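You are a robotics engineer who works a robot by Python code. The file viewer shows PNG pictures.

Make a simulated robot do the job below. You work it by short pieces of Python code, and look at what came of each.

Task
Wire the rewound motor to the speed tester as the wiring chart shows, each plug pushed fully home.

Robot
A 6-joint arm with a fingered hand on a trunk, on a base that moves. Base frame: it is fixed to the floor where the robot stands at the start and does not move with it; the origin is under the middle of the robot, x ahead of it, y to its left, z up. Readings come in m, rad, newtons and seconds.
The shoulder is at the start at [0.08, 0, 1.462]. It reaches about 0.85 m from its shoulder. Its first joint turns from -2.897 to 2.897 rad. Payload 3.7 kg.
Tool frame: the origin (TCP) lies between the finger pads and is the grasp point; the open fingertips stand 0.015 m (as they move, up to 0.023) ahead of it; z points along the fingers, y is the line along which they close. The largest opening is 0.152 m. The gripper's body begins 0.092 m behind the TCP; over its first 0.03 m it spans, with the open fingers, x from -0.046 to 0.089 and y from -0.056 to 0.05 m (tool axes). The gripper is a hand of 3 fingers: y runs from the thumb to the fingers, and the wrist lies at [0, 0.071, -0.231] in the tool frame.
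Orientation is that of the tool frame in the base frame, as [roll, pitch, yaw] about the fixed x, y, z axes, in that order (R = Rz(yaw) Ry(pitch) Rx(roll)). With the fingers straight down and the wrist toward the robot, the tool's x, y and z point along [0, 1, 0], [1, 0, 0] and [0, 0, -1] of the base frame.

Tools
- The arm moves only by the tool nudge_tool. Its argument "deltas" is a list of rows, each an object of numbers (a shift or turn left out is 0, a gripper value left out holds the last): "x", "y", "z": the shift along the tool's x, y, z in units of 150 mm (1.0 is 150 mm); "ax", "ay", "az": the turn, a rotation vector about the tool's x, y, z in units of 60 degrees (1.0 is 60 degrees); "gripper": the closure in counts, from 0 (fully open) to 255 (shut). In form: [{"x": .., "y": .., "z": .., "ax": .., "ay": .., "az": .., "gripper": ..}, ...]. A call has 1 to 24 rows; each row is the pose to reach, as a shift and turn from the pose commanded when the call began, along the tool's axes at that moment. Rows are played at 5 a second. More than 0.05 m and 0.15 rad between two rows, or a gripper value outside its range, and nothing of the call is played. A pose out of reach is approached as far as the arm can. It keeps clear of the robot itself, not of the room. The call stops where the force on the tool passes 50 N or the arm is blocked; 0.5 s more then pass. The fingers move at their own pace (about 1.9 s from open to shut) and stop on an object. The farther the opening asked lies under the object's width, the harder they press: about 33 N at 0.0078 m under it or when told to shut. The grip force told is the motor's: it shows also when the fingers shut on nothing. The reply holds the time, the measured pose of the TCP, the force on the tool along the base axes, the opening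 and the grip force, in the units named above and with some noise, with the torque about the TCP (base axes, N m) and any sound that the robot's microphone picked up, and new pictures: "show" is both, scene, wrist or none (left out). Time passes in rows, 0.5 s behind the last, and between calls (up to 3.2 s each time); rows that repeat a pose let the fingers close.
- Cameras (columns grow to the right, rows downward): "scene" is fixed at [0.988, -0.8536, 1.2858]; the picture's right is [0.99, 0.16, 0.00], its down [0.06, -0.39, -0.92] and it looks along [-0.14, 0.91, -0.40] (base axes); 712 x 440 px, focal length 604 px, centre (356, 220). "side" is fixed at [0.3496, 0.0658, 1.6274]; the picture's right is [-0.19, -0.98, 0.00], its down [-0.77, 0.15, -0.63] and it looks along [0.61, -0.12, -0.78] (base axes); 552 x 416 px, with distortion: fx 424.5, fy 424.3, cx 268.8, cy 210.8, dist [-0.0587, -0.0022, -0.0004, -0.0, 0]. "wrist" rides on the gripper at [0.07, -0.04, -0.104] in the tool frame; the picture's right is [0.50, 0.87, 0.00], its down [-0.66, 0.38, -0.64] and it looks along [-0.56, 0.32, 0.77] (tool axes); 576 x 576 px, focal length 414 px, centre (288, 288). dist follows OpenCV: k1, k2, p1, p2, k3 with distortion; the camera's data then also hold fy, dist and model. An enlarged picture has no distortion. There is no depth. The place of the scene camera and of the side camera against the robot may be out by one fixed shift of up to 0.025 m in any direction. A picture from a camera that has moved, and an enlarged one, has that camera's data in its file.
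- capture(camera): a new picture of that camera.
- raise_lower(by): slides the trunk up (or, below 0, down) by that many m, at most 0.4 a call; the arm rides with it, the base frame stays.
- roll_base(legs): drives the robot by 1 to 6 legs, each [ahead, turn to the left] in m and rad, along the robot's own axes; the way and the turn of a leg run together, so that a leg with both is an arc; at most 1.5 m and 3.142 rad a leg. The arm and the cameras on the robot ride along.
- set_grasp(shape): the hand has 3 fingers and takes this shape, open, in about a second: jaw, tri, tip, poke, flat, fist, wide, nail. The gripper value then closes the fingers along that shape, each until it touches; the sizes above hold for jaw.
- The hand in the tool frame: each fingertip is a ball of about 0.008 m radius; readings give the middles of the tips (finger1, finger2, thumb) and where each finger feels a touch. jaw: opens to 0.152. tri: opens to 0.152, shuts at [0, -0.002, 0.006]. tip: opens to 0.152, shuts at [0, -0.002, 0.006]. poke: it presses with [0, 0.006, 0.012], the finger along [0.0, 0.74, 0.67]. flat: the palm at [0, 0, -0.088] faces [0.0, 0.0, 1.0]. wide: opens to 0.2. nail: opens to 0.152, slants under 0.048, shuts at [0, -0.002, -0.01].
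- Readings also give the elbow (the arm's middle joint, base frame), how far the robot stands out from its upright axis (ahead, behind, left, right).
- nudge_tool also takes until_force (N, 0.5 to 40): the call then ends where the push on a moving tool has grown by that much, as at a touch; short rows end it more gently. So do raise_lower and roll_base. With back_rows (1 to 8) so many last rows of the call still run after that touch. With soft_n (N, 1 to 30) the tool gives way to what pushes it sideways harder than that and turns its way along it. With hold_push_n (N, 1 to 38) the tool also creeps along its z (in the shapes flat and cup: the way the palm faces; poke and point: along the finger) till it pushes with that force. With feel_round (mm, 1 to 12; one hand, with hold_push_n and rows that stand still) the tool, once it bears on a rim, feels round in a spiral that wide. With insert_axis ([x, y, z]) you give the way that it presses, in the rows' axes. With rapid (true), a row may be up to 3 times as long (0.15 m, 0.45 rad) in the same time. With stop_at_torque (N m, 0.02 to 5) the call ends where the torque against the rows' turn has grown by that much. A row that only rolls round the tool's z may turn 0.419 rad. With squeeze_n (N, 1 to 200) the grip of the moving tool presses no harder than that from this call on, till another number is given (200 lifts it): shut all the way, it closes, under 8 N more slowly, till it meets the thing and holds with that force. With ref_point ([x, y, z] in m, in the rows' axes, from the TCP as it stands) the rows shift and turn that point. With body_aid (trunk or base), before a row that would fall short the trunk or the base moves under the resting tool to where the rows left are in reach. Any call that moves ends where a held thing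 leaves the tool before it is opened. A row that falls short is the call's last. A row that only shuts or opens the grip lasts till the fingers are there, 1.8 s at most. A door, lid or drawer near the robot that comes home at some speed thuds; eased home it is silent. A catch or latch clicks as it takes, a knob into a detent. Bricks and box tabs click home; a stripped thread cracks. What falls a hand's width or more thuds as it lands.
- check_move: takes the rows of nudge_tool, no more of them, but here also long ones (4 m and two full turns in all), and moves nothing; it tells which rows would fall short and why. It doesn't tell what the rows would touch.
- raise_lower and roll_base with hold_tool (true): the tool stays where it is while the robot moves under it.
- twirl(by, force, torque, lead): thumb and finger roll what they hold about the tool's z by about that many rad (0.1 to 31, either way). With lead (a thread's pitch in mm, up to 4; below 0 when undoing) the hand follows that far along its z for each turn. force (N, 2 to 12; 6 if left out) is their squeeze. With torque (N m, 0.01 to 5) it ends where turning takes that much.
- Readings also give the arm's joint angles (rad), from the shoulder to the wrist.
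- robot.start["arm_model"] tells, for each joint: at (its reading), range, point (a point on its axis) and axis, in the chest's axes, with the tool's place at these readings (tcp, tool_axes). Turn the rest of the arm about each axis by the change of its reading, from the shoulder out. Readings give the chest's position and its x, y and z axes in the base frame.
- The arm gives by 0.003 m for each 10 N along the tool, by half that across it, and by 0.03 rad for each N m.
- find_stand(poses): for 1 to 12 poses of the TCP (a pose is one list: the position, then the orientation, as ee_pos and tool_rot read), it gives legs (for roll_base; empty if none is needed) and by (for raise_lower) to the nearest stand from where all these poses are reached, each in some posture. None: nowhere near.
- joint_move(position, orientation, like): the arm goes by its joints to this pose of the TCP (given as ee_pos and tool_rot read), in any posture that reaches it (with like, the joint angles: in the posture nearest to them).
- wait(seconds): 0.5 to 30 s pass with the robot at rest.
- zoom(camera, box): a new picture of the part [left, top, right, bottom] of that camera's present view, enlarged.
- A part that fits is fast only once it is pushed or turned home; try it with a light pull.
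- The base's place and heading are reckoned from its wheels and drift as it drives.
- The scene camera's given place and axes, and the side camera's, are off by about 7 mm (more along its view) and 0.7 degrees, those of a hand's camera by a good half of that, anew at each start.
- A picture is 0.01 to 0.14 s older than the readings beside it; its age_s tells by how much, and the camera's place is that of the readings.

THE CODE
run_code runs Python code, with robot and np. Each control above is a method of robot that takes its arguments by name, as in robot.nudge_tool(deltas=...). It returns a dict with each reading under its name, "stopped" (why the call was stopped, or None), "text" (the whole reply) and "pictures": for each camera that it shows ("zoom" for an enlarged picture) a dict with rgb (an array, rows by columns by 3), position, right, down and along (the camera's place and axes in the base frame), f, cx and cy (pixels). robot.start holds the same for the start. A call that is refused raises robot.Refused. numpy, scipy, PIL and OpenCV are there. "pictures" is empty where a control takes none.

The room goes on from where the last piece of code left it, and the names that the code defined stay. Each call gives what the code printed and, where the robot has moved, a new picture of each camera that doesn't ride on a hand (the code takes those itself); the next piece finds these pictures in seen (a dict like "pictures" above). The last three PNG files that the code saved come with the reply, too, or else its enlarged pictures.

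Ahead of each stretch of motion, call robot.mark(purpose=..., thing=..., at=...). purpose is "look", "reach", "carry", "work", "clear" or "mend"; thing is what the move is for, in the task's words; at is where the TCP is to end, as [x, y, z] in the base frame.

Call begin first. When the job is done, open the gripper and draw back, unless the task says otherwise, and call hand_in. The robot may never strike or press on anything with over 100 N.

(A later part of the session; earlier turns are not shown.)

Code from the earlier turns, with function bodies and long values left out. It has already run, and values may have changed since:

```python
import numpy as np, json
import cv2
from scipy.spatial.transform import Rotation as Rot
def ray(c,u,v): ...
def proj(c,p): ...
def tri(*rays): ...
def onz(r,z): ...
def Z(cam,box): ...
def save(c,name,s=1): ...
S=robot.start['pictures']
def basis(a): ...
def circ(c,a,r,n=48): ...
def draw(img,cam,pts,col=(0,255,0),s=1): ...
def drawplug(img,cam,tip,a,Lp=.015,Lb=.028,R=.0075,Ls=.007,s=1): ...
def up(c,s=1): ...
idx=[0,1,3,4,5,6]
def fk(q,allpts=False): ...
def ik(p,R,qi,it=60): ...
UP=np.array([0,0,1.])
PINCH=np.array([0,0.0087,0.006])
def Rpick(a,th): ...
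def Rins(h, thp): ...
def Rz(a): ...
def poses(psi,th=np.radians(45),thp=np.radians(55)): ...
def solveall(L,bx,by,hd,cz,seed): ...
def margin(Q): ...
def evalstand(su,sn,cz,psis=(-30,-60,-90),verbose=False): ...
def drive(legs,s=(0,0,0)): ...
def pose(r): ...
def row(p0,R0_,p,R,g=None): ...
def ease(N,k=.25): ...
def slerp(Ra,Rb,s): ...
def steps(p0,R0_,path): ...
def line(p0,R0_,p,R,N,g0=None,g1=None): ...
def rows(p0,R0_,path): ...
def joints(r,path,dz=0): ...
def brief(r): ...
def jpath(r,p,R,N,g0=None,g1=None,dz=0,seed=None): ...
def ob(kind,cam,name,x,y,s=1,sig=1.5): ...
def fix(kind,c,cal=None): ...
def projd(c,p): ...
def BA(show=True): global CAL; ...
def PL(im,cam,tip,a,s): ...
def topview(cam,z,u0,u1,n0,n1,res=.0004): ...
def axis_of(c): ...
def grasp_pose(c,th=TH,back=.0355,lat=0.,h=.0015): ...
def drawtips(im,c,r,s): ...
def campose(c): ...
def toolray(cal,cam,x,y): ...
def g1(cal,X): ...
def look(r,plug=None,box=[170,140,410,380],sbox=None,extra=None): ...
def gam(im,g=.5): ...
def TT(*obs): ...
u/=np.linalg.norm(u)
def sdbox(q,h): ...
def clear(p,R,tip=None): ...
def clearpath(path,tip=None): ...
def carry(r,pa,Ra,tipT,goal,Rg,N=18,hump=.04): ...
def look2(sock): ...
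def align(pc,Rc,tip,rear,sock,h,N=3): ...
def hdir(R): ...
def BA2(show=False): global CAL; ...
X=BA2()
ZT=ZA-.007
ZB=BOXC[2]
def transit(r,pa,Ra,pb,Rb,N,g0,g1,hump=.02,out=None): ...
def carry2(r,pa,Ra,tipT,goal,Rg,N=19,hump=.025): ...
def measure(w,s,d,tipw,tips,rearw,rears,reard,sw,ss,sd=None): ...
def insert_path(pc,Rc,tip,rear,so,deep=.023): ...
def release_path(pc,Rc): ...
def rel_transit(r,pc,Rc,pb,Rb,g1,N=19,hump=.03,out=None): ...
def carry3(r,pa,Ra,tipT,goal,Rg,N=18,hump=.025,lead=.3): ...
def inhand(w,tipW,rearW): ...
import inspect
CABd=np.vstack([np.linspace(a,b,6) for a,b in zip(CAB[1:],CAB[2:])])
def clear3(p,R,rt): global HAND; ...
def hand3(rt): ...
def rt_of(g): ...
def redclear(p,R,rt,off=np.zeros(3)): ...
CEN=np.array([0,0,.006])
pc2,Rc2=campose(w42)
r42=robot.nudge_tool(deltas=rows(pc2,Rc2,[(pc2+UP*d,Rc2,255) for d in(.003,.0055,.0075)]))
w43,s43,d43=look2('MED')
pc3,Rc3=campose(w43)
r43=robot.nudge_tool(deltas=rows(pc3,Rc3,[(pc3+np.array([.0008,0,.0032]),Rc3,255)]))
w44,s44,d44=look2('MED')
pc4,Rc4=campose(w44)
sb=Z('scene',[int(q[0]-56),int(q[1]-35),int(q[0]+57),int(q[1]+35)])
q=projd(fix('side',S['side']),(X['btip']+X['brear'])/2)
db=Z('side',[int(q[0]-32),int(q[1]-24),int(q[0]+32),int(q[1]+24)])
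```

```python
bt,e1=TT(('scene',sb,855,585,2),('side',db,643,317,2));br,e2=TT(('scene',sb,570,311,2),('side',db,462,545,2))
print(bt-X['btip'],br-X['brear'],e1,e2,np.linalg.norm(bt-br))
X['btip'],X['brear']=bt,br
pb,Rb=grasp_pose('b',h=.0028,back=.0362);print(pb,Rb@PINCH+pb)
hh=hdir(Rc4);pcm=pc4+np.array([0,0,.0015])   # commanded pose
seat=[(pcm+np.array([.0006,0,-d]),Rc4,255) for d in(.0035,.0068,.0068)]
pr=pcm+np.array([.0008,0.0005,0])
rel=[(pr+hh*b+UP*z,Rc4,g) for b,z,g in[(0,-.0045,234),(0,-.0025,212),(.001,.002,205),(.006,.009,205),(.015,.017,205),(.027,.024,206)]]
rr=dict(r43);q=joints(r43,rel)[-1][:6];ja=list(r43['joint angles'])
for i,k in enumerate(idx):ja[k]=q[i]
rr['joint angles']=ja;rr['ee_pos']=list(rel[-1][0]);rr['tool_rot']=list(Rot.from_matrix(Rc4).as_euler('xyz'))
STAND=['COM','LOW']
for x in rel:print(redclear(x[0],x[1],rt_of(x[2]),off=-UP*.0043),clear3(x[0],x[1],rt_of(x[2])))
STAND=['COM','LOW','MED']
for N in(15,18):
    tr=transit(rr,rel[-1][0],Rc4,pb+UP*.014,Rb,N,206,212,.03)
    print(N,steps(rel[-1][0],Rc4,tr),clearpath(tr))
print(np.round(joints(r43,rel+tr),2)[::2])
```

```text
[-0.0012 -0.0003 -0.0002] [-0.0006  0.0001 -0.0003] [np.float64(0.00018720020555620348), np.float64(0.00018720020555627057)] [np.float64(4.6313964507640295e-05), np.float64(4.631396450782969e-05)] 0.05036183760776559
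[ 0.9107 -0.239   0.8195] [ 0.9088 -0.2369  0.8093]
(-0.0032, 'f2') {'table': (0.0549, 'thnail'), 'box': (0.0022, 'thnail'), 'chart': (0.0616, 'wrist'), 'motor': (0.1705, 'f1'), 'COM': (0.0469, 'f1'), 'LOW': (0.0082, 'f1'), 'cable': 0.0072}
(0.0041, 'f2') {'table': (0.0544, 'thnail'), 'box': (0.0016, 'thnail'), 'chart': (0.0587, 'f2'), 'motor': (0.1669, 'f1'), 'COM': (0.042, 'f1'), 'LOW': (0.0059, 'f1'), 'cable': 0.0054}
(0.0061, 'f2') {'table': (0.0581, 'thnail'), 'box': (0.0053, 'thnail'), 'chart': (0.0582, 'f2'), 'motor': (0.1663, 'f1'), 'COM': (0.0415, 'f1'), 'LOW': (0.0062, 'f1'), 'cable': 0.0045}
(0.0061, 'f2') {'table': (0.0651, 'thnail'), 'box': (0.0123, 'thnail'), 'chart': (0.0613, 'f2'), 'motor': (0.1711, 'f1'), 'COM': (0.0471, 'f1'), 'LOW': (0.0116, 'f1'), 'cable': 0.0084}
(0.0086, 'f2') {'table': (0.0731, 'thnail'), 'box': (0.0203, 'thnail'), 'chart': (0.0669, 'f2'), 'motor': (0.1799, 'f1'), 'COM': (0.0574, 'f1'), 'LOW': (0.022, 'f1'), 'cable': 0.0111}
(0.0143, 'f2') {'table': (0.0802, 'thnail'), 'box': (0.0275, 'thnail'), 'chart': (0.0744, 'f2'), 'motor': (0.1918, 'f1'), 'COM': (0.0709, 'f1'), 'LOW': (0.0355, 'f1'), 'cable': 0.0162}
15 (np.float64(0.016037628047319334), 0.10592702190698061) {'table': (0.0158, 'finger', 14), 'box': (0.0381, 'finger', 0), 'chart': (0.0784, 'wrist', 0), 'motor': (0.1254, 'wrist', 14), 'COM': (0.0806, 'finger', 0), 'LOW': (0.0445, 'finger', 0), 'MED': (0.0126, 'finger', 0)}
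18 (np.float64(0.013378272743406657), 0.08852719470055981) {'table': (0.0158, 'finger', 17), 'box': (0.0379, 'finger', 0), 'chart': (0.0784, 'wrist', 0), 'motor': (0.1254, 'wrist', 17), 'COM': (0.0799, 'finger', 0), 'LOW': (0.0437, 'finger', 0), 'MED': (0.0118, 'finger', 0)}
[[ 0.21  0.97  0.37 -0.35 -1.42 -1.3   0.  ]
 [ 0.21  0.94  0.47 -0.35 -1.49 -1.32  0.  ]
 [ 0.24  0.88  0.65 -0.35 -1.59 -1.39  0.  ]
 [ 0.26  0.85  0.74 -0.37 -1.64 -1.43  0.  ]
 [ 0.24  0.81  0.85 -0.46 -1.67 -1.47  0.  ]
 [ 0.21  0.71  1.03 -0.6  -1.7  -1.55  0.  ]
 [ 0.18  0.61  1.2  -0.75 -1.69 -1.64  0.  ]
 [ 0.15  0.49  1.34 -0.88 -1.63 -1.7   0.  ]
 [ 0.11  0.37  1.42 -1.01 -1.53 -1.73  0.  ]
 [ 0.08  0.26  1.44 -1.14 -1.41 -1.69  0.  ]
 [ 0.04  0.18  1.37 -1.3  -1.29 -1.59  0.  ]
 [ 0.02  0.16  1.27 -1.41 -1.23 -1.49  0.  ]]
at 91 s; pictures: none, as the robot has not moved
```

```python
rel=[(pr+hh*b+UP*z,Rc4,g) for b,z,g in[(0,-.0045,234),(0,-.0018,212),(.001,.003,205),(.006,.010,205),(.015,.017,205),(.027,.024,206)]]
robot.mark(purpose='work',thing='red plug',at=(pc4-UP*.002).tolist())
r44=robot.nudge_tool(deltas=rows(pcm,Rc4,seat[:2]));print(r44['ee_pos'],r44['wrist_force'],r44['stopped'],[l for l in r44['text'].split('\n') if l.startswith(('heard','out of'))])
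assert r44['stopped'] is None and r44['wrist_force'][2]>2
robot.mark(purpose='clear',thing='red plug',at=rel[-1][0].tolist())
r45=robot.nudge_tool(deltas=rows(seat[1][0],Rc4,rel));brief(r45);print(r45['stopped'])
assert r45['stopped'] is None
w45,s45,d45=look2('MED');pc,Rc=campose(w45)
tr=transit(r45,pc,Rc,pb+UP*.014,Rb,15,206,212,.03);print(clearpath(tr))
robot.mark(purpose='reach',thing='blue plug',at=tr[-1][0].tolist())
r46=robot.nudge_tool(deltas=rows(pc,Rc,tr));brief(r46);print(r46['stopped'])
w46,s46=look(r46,(X['btip'],X['brear']))
```

```text
[0.998, -0.0979, 0.8781] [-0.4, -1.2, 3.4] None []
time: 93.9
ee_pos: [0.9993, -0.1252, 0.9066]
tool_rot: [2.794, 0.0, 3.132]
wrist_force: [0.2, -0.1, -0.7]
wrist_torque: [0.0, 0.01, -0.03]
gripper_width: 0.0308
gripper_force: 0.1
fingertips: [[0.0214, 0.0116, 0.0063], [-0.0212, 0.0115, 0.0062], [0.0001, -0.0226, 0.0057]]
joint angles: [0.258, 0.869, 0.0, 0.714, -0.347, -1.637, -1.424]
joints allow a turn about the tool's z of: [0.175, -1.571]
trunk travel left (down, up): [-0.733, 0.107]
chest position: [0.3852, -0.2505, 1.3717]
None
{'table': (0.0158, 'finger', 14), 'box': (0.0408, 'finger', 0), 'chart': (0.0777, 'wrist', 0), 'motor': (0.1254, 'wrist', 14), 'COM': (0.082, 'finger', 0), 'LOW': (0.0458, 'finger', 0), 'MED': (0.014, 'finger', 0)}
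time: 97.3
ee_pos: [0.9103, -0.2392, 0.8326]
tool_rot: [-2.446, 0.001, -2.412]
wrist_force: [0.3, 0.9, 0.5]
wrist_torque: [-0.01, 0.01, 0.0]
gripper_width: 0.0261
gripper_force: 0.0
fingertips: [[0.0187, 0.011, 0.0062], [-0.0184, 0.0105, 0.0066], [0.0005, -0.0212, 0.006]]
joint angles: [0.016, 0.161, 0.0, 1.25, -1.442, -1.215, -1.464]
joints allow a turn about the tool's z of: [5.061, -1.047]
trunk travel left (down, up): [-0.733, 0.107]
chest position: [0.3853, -0.2501, 1.3717]
None
at 97 s; pictures: scene, side, c.png, a.png, b.png
```

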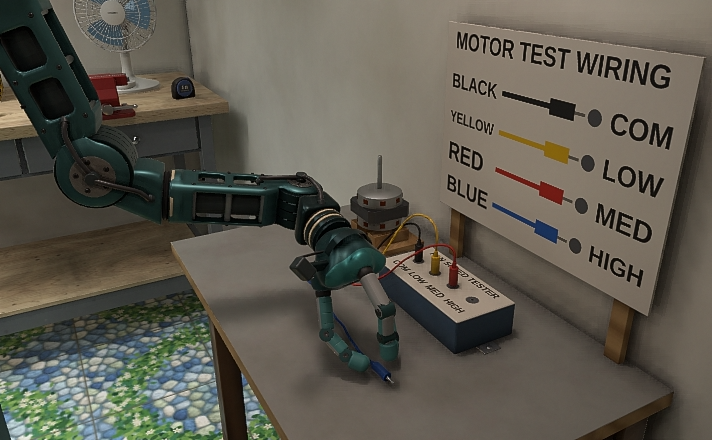

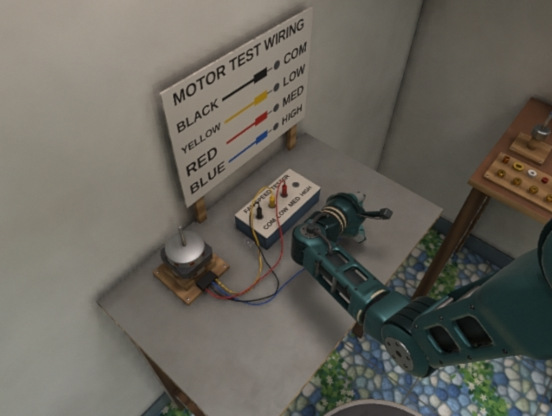

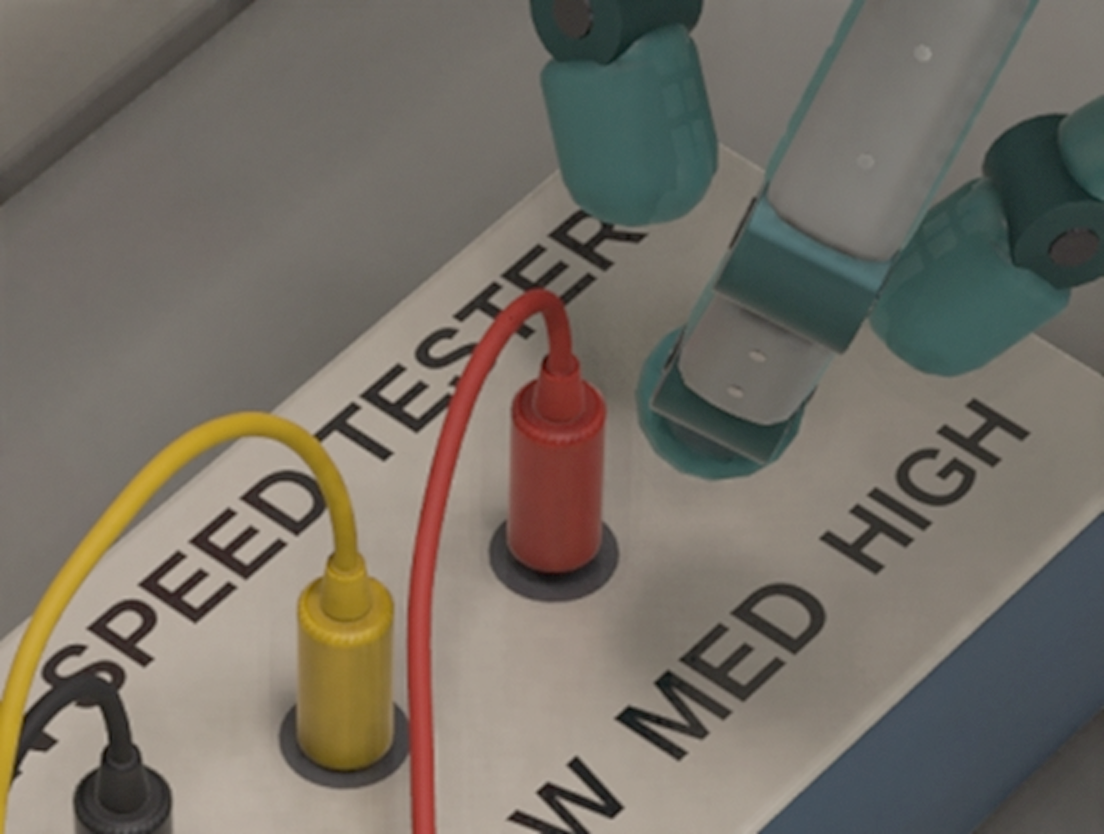

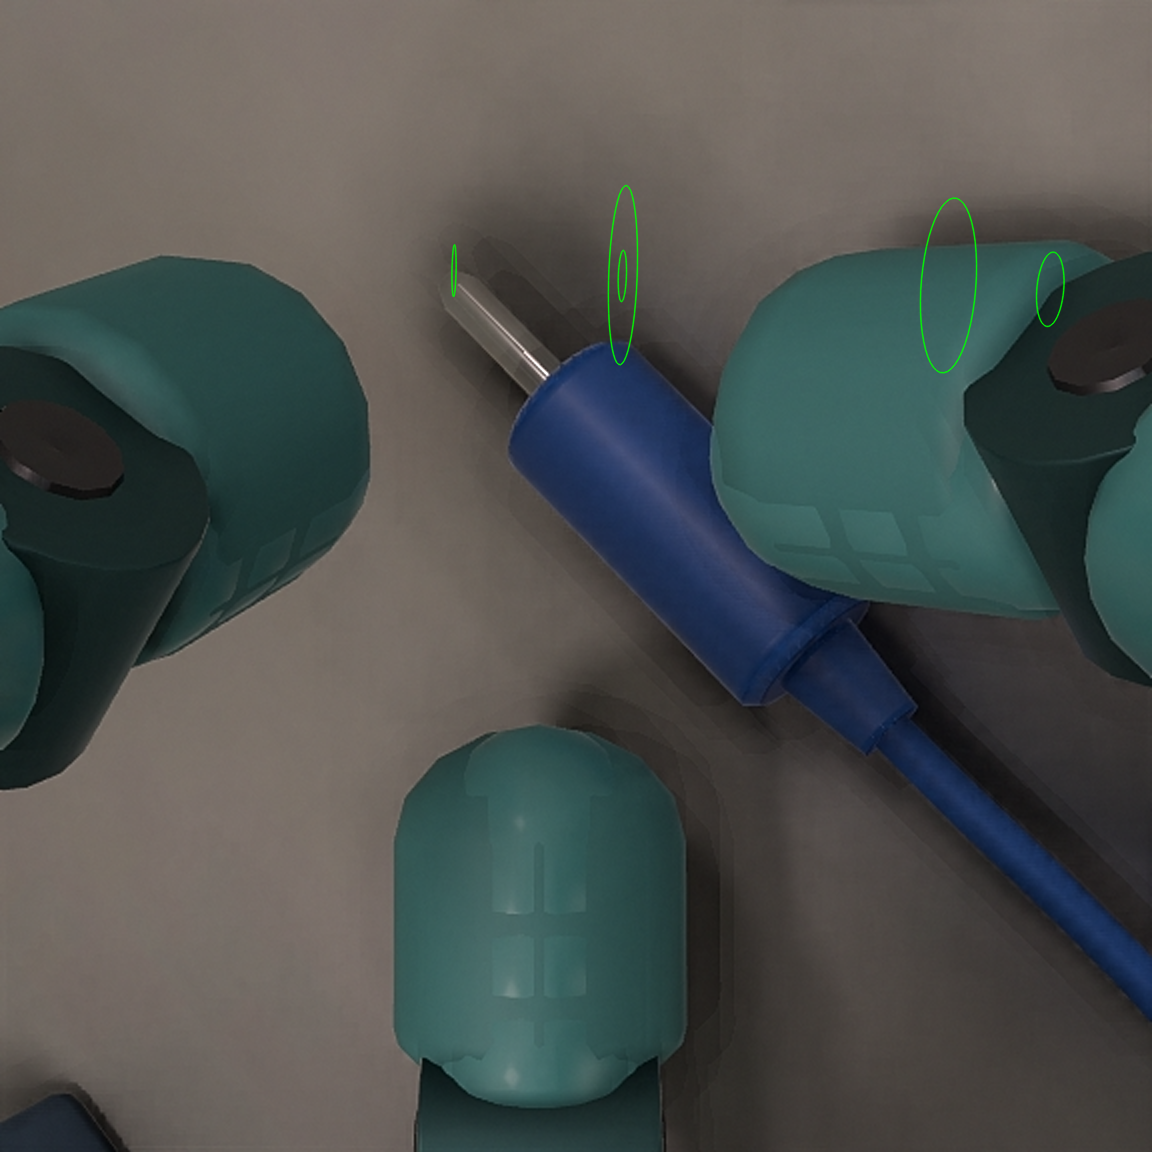

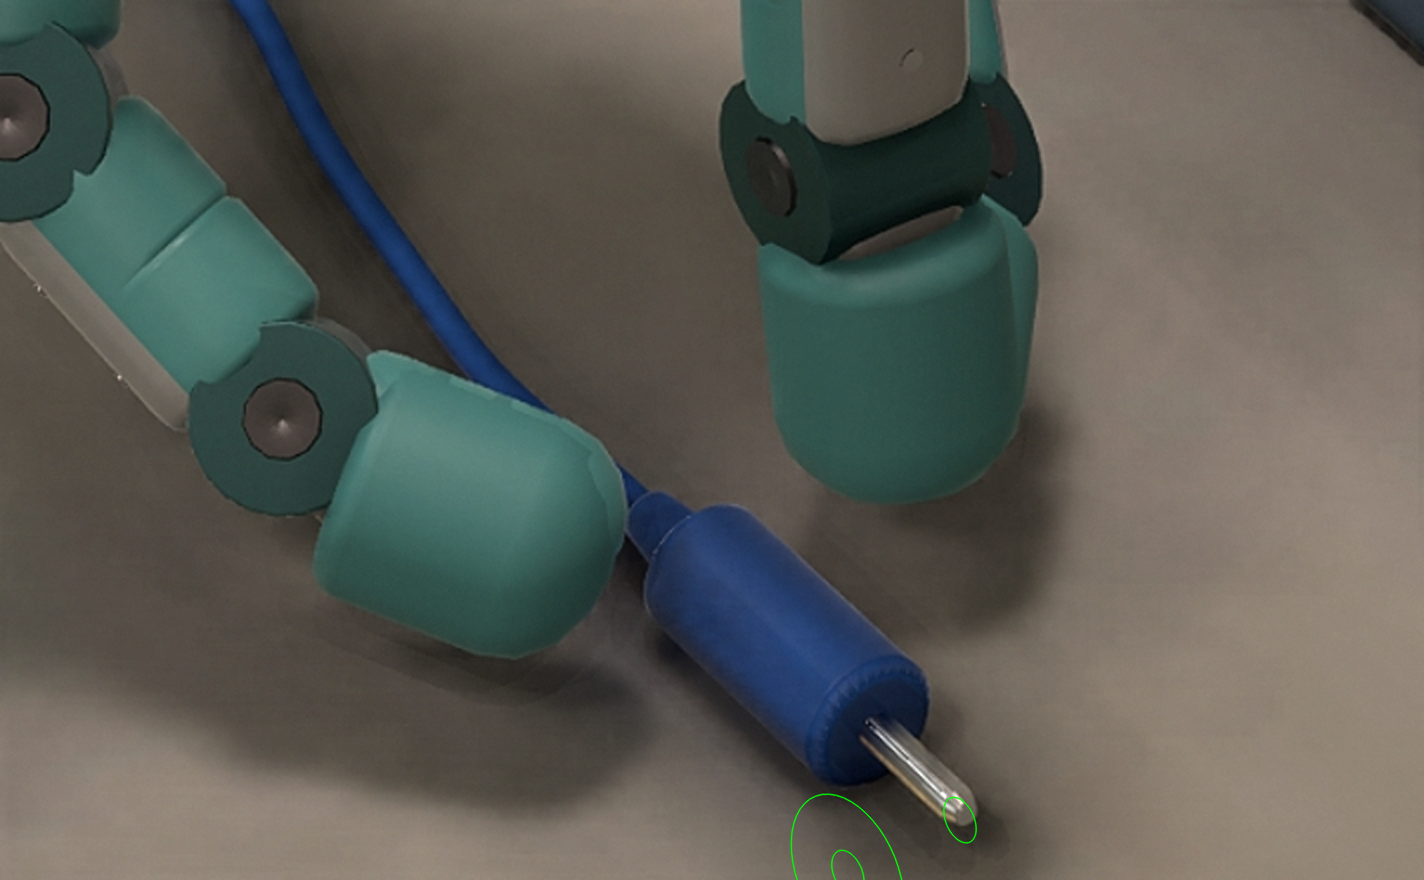

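```python
def seatpics(names,tag='abc'):
    out={}
    ims=[];imd=[]
    for k in names:
        q=proj(fix('scene',S['scene']),X[k]+UP*.018);s=Z('scene',[int(q[0]-26),int(q[1]-16),int(q[0]+26),int(q[1]+16)])
        q=projd(fix('side',S['side']),X[k]+UP*.018);d=Z('side',[int(q[0]-16),int(q[1]-12),int(q[0]+16),int(q[1]+12)])
        out[k]=(s,d)
        a=gam(up(s,2),.7);b=gam(up(d,2),.7)
        for im,kind,c in((a,'scene',s),(b,'side',d)):
            cc=fix(kind,c)
            for z,rad in((0,.007),(.027,.007),(.0364,.0025)):
                pts=np.array([proj(cc,X[k]+UP*z+rad*np.array([np.cos(t),np.sin(t),0]))*2 for t in np.linspace(0,6.283,28)])
                for p_ in pts:cv2.circle(im,(int(p_[0]),int(p_[1])),1,(0,255,0),-1)
        ims.append(a[:,a.shape[1]//2-220:a.shape[1]//2+220]);imd.append(b[:,b.shape[1]//2-220:b.shape[1]//2+220])
    save(np.hstack(ims),'b.png');save(np.hstack(imd),'c.png');return out
import cv2
SP=seatpics(['COM','LOW','MED'])
```

```text
at 97 s; pictures: b.png, c.png
```

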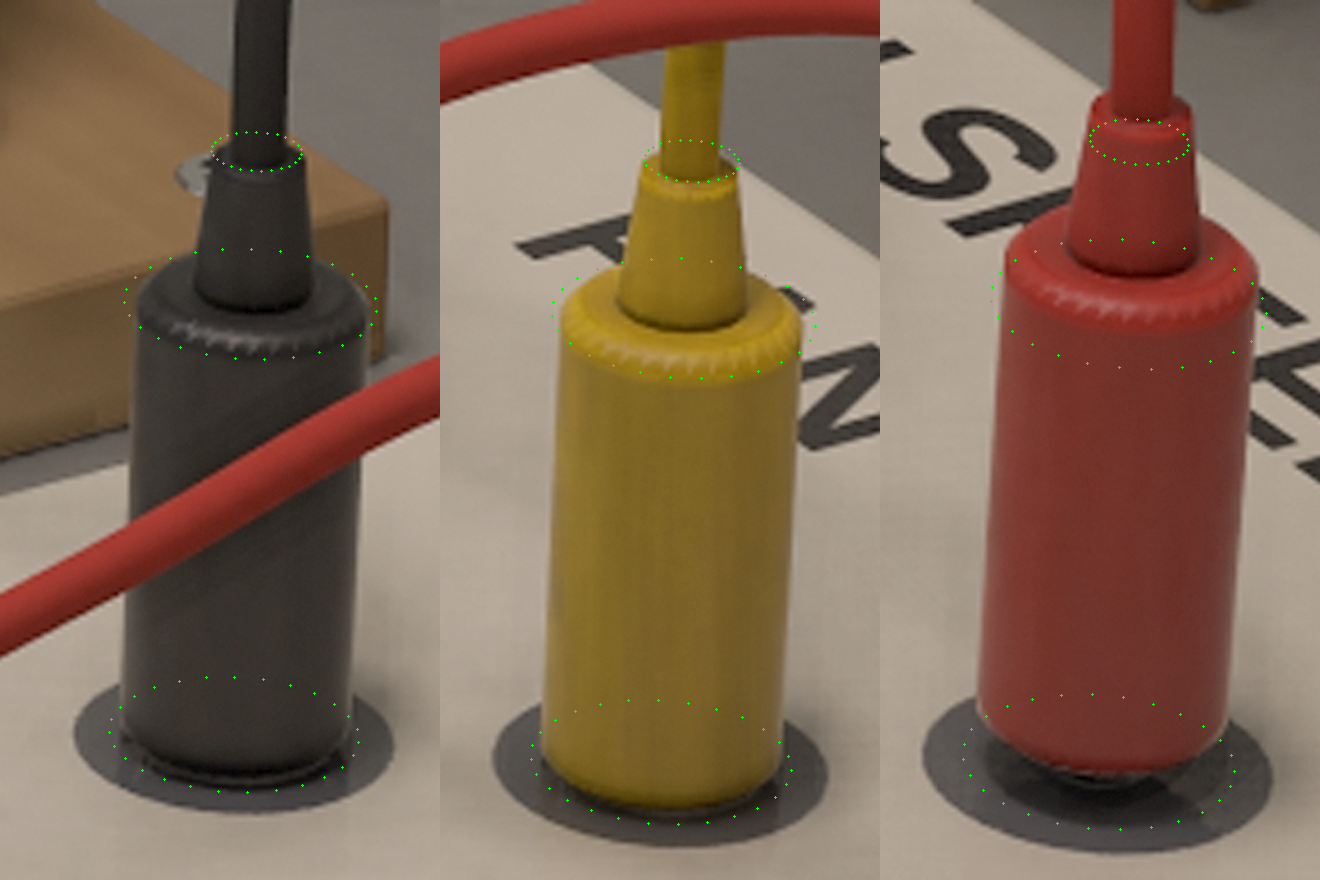

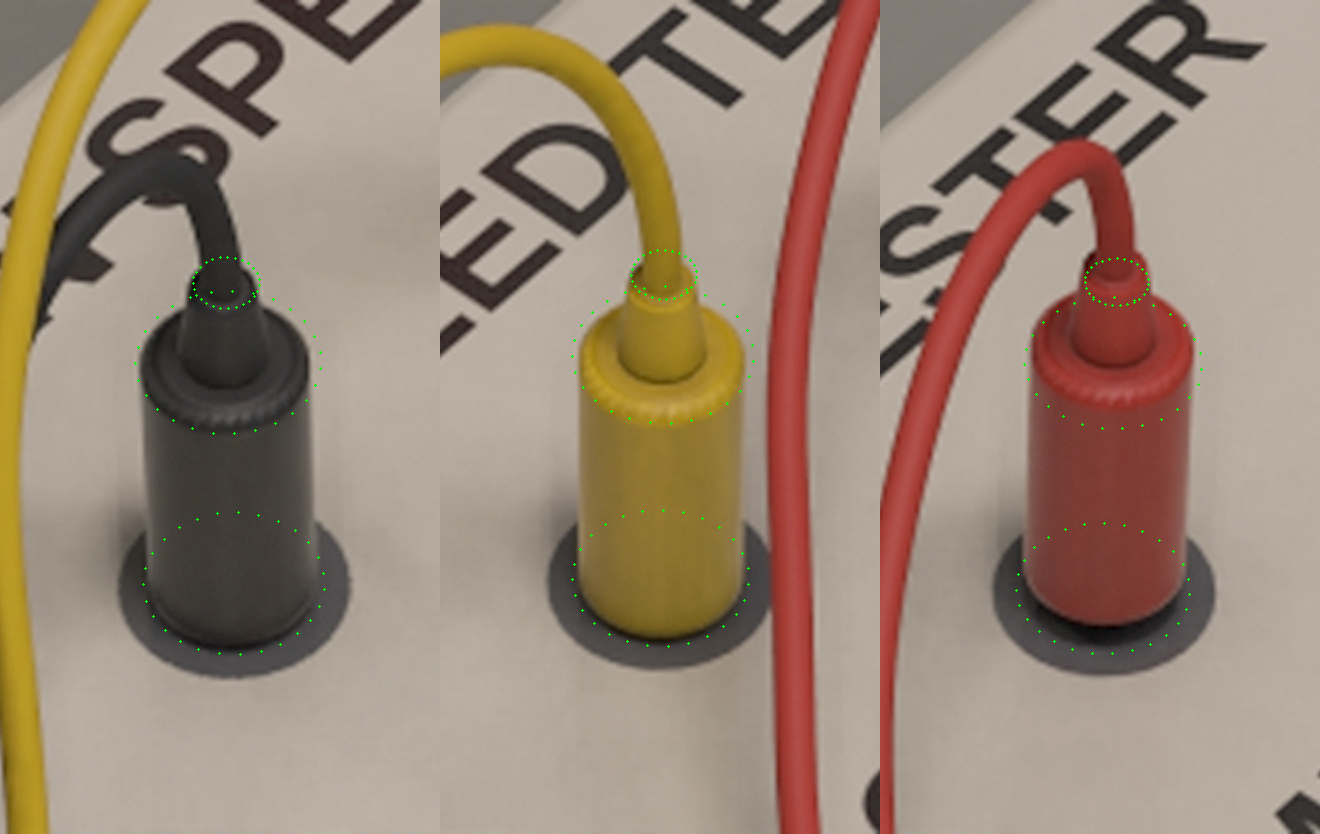

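```python
pc,Rc=campose(w46);STAND=['COM','LOW']
CABd0=CABd.copy();CABd=CABd0+np.array([0,-.002,-.002])
for psi,th in((-42,66),(-45,66),(-45,68),(-48,66)):
    Rg3=Rins(Rz(np.radians(psi))@u,np.radians(th));cg=X['MED']+np.array([0,-.0007,.022]);pg=cg-Rg3@CEN
    c1=clear3(pg,Rg3,rt_of(209));c2=clear3(pg-UP*.003,Rg3,.0115)
    J=joints(r46,line(pc,Rc,pg,Rg3,6)+[(pg-UP*.02,Rg3,None)])
    print(psi,th,c1['LOW'],c1['box'],c1['cable'],c2['box'],np.round(J[-2:,2],2),robot.check_move(deltas=rows(pc,Rc,[(pg+UP*.03,Rg3,None),(pg,Rg3,None),(pg-UP*.02,Rg3,None)]))['text'][:80])
```

```text
-42 66 (0.0038, 'f1') (0.004, 'th') -0.0003 (0.0053, 'thnail') [0.52 0.31] would fall short: row 3 (row 3: the arm is stretched; short by 0.006 m and 0.0 r
-45 66 (0.0021, 'f1') (0.004, 'th') -0.0021 (0.0053, 'thnail') [0.55 0.29] would fall short: row 3 (row 3: the arm is stretched; short by 0.003 m and 0.0 r
-45 68 (0.0015, 'f1') (0.0046, 'thnail') -0.0027 (0.0055, 'thnail') [0.51 0.27] would fall short: row 3 (row 3: the arm is stretched; short by 0.008 m and 0.0 r
-48 66 (0.0005, 'f1') (0.004, 'th') -0.0039 (0.0053, 'thnail') [0.58 0.27] every row is in reach
fingertips at the last pose, as now bent (base frame): [[0
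at 97 s; pictures: scene, side
```

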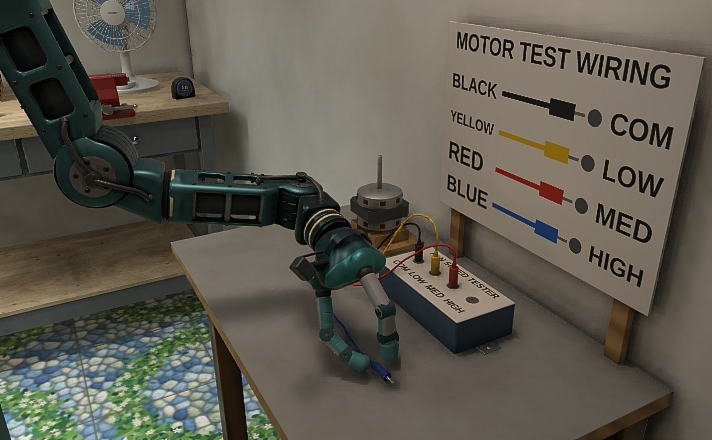

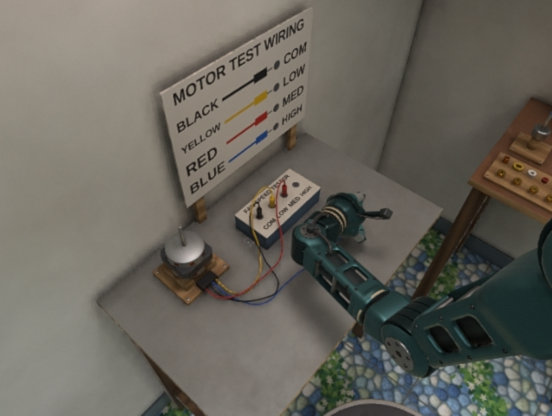

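```python
Rg3=Rins(Rz(np.radians(-38))@u,np.radians(70));cg=X['MED']+np.array([0,-.0007,.022]);pg=cg-Rg3@CEN;hh=hdir(Rg3)
ps=pg+hh*.022+UP*.012
STAND=['COM','LOW','MED']
N=16;jp=jpath(r46,ps+UP*.04,Rg3,N,212,205);t0=pc+Rc@PINCH;t1=ps+UP*.04+Rg3@PINCH
c1=t0+UP*.07;c2=t1+hh*.045+UP*.005
tr=[((1-s)**3*t0+3*s*(1-s)**2*c1+3*s*s*(1-s)*c2+s**3*t1-x[1]@PINCH,x[1],x[2]) for s,x in zip(ease(N),jp)]
print(steps(pc,Rc,tr),clearpath(tr),clear3(ps,Rg3,rt_of(205)),redclear(ps,Rg3,rt_of(205),-UP*.002))
ck=robot.check_move(deltas=rows(pc,Rc,tr))['text'];print(ck[:60]);assert ck.startswith('every row')
robot.mark(purpose='mend',thing='red plug',at=pg.tolist())
r47=robot.nudge_tool(deltas=rows(pc,Rc,tr));print(r47['ee_pos'],r47['stopped']);assert r47['stopped'] is None
r48=robot.raise_lower(by=-.04);brief(r48)
w48,s48,d48=look2('MED');pc,Rc=campose(w48);print(pc-ps)
```

```text
(np.float64(0.017071082889362963), 0.10159821758171488) {'table': (0.0201, 'finger', 0), 'box': (0.0553, 'finger', 7), 'chart': (0.0748, 'wrist', 14), 'motor': (0.1287, 'wrist', 0), 'COM': (0.0855, 'finger', 15), 'LOW': (0.0498, 'finger', 15), 'MED': (0.0289, 'finger', 15)} {'table': (0.0694, 'thnail'), 'box': (0.0167, 'thnail'), 'chart': (0.0705, 'f2'), 'motor': (0.1863, 'f1'), 'COM': (0.0628, 'f1'), 'LOW': (0.0275, 'f1'), 'MED': (0.0078, 'f1'), 'cable': 0.0135} (0.0096, 'f1nail')
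every row is in reach
fingertips at the last pose, as now be
[1.0012, -0.1205, 0.9316] None
time: 102.1
ee_pos: [1.0014, -0.121, 0.8923]
tool_rot: [2.793, 0.003, 3.126]
wrist_force: [-1.0, 0.0, -0.4]
wrist_torque: [-0.01, -0.01, 0.01]
gripper_width: 0.0289
gripper_force: 0.1
fingertips: [[0.0195, 0.0115, 0.0063], [-0.0205, 0.0116, 0.0059], [0.0, -0.023, 0.0058]]
joint angles: [0.251, 0.871, 0.0, 0.803, -0.349, -1.724, -1.443]
trunk travel left (down, up): [-0.693, 0.147]
chest position: [0.3868, -0.2519, 1.335]
[ 0.0021 -0.0022  0.0003]
at 102 s; pictures: scene, side, a.png, b.png, c.png
```

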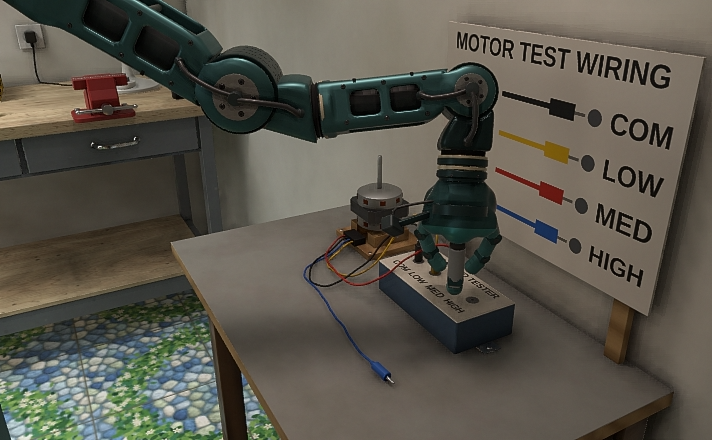

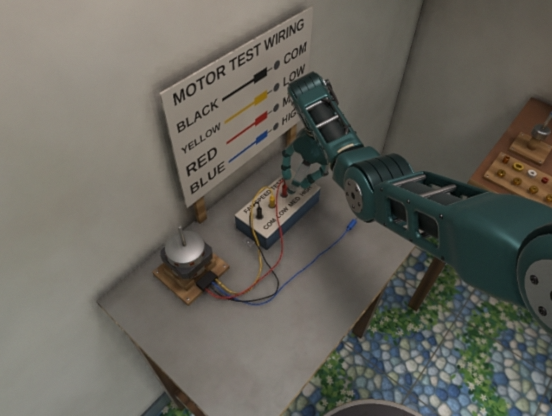

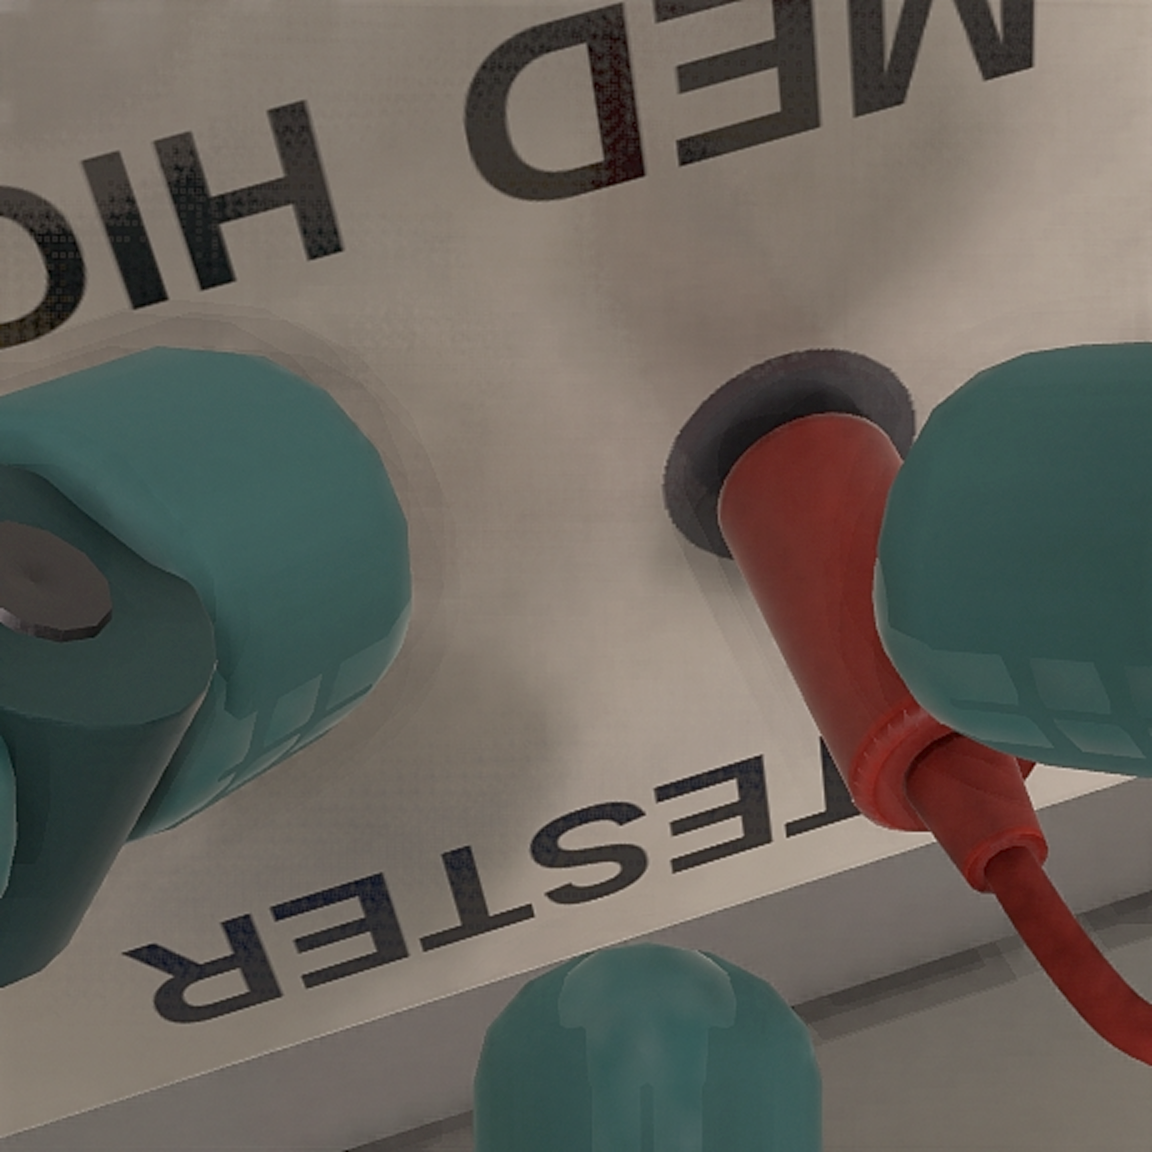

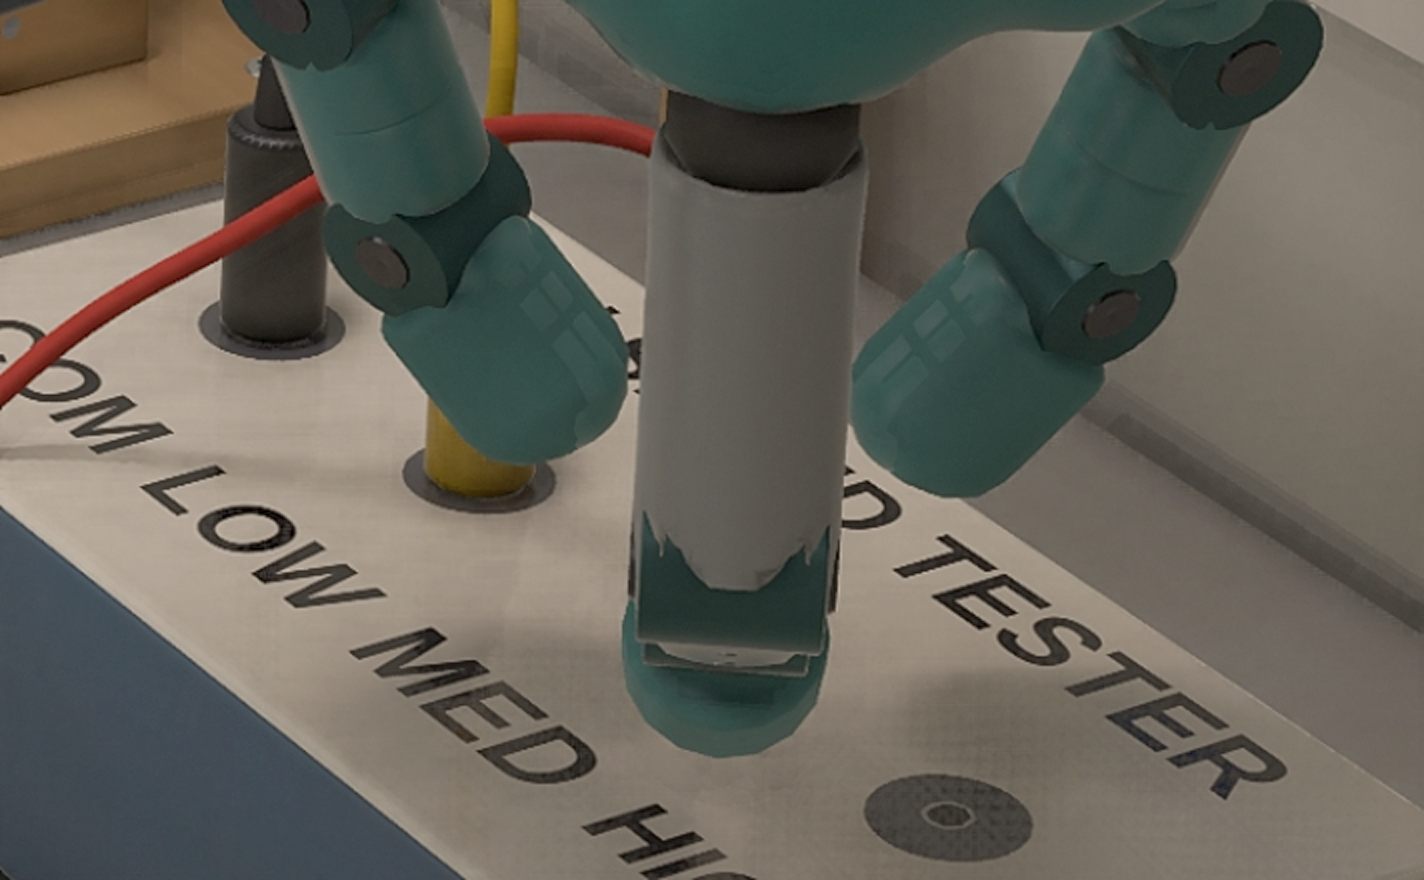

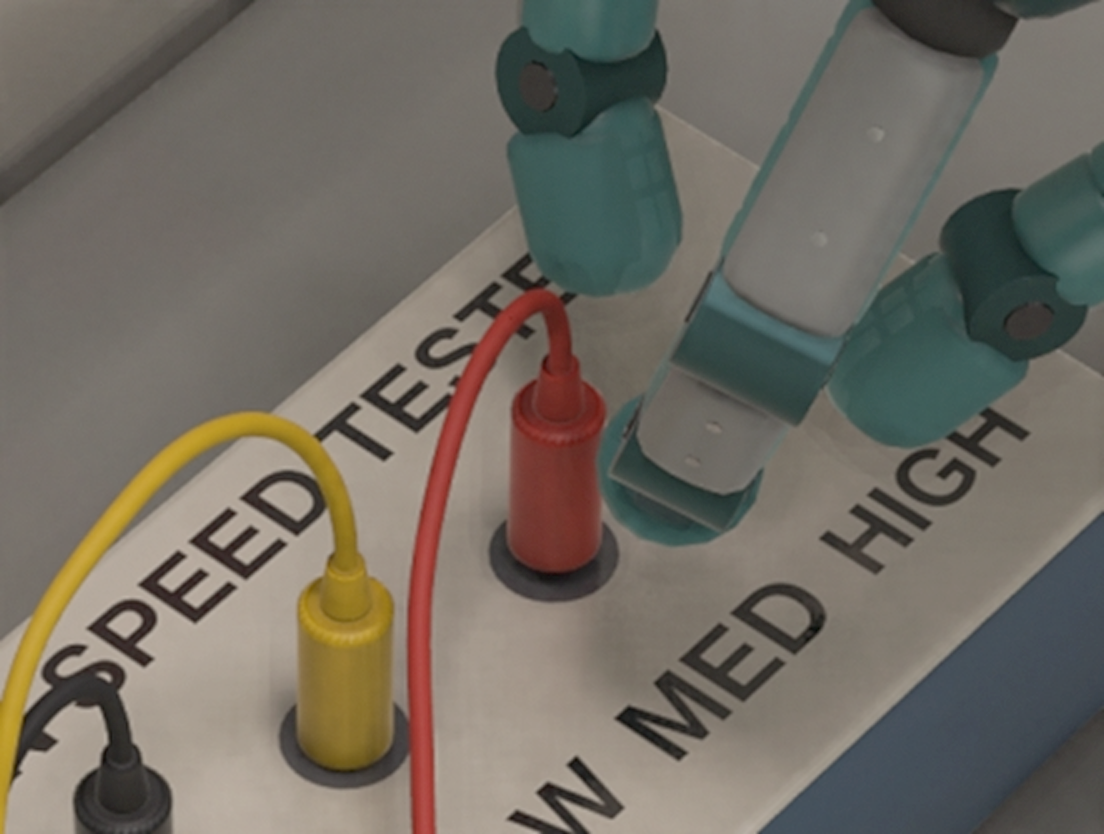

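```python
cw=fix('wrist',w48);so=onz(ray(cw,790/2,456/2),ZB);print('socket seen - X',so-X['MED'])
cg=so+np.array([.0003,-.0003,.022]);pg=cg-Rg3@CEN
path=[(pc+(pg-pc)*[s,s,sz],slerp(Rc,Rg3,s),205) for s,sz in((.15,.1),(.45,.35),(.75,.65),(.94,.9),(1,1))]
for x in path:print(redclear(x[0],x[1],rt_of(205),so-X['MED']-UP*.002))
robot.mark(purpose='mend',thing='red plug',at=pg.tolist())
r49=robot.nudge_tool(deltas=rows(pc,Rc,path+[(pg,Rg3,225)]+[(pg,Rg3,255)]*3),squeeze_n=25);brief(r49);print(r49['stopped'])
w49,s49,d49=look2('MED');pc,Rc=campose(w49);print(pc-pg)
```

```text
socket seen - X [-0.0001 -0.002  -0.    ]
(0.0067, 'f1')
(0.0043, 'f1')
(0.0046, 'f1')
(0.0063, 'f1')
(0.0067, 'th')
time: 105.3
ee_pos: [1.0005, -0.0981, 0.88]
tool_rot: [2.796, 0.0, 3.127]
wrist_force: [0.2, -1.7, -1.7]
mean force: [0.55, -0.63, 0.09]
wrist_torque: [-0.05, -0.01, 0.0]
gripper_width: 0.0174
gripper_force: 24.5
fingertips: [[0.0113, 0.0056, 0.0037], [-0.01, 0.0064, 0.0028], [0.0, -0.01, 0.003]]
touch: [[0.006, 0.0043, 0.0031], [-0.0046, 0.0039, 0.0035], [0.0008, -0.0053, 0.0049]]
joint angles: [0.209, 0.89, 0.0, 0.71, -0.346, -1.67, -1.379]
joints allow a turn about the tool's z of: [0.175, -1.571]
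trunk travel left (down, up): [-0.693, 0.147]
chest position: [0.388, -0.2511, 1.3345]
None
[ 0.0006  0.0011 -0.0014]
at 105 s; pictures: scene, side, a.png, b.png, c.png
```

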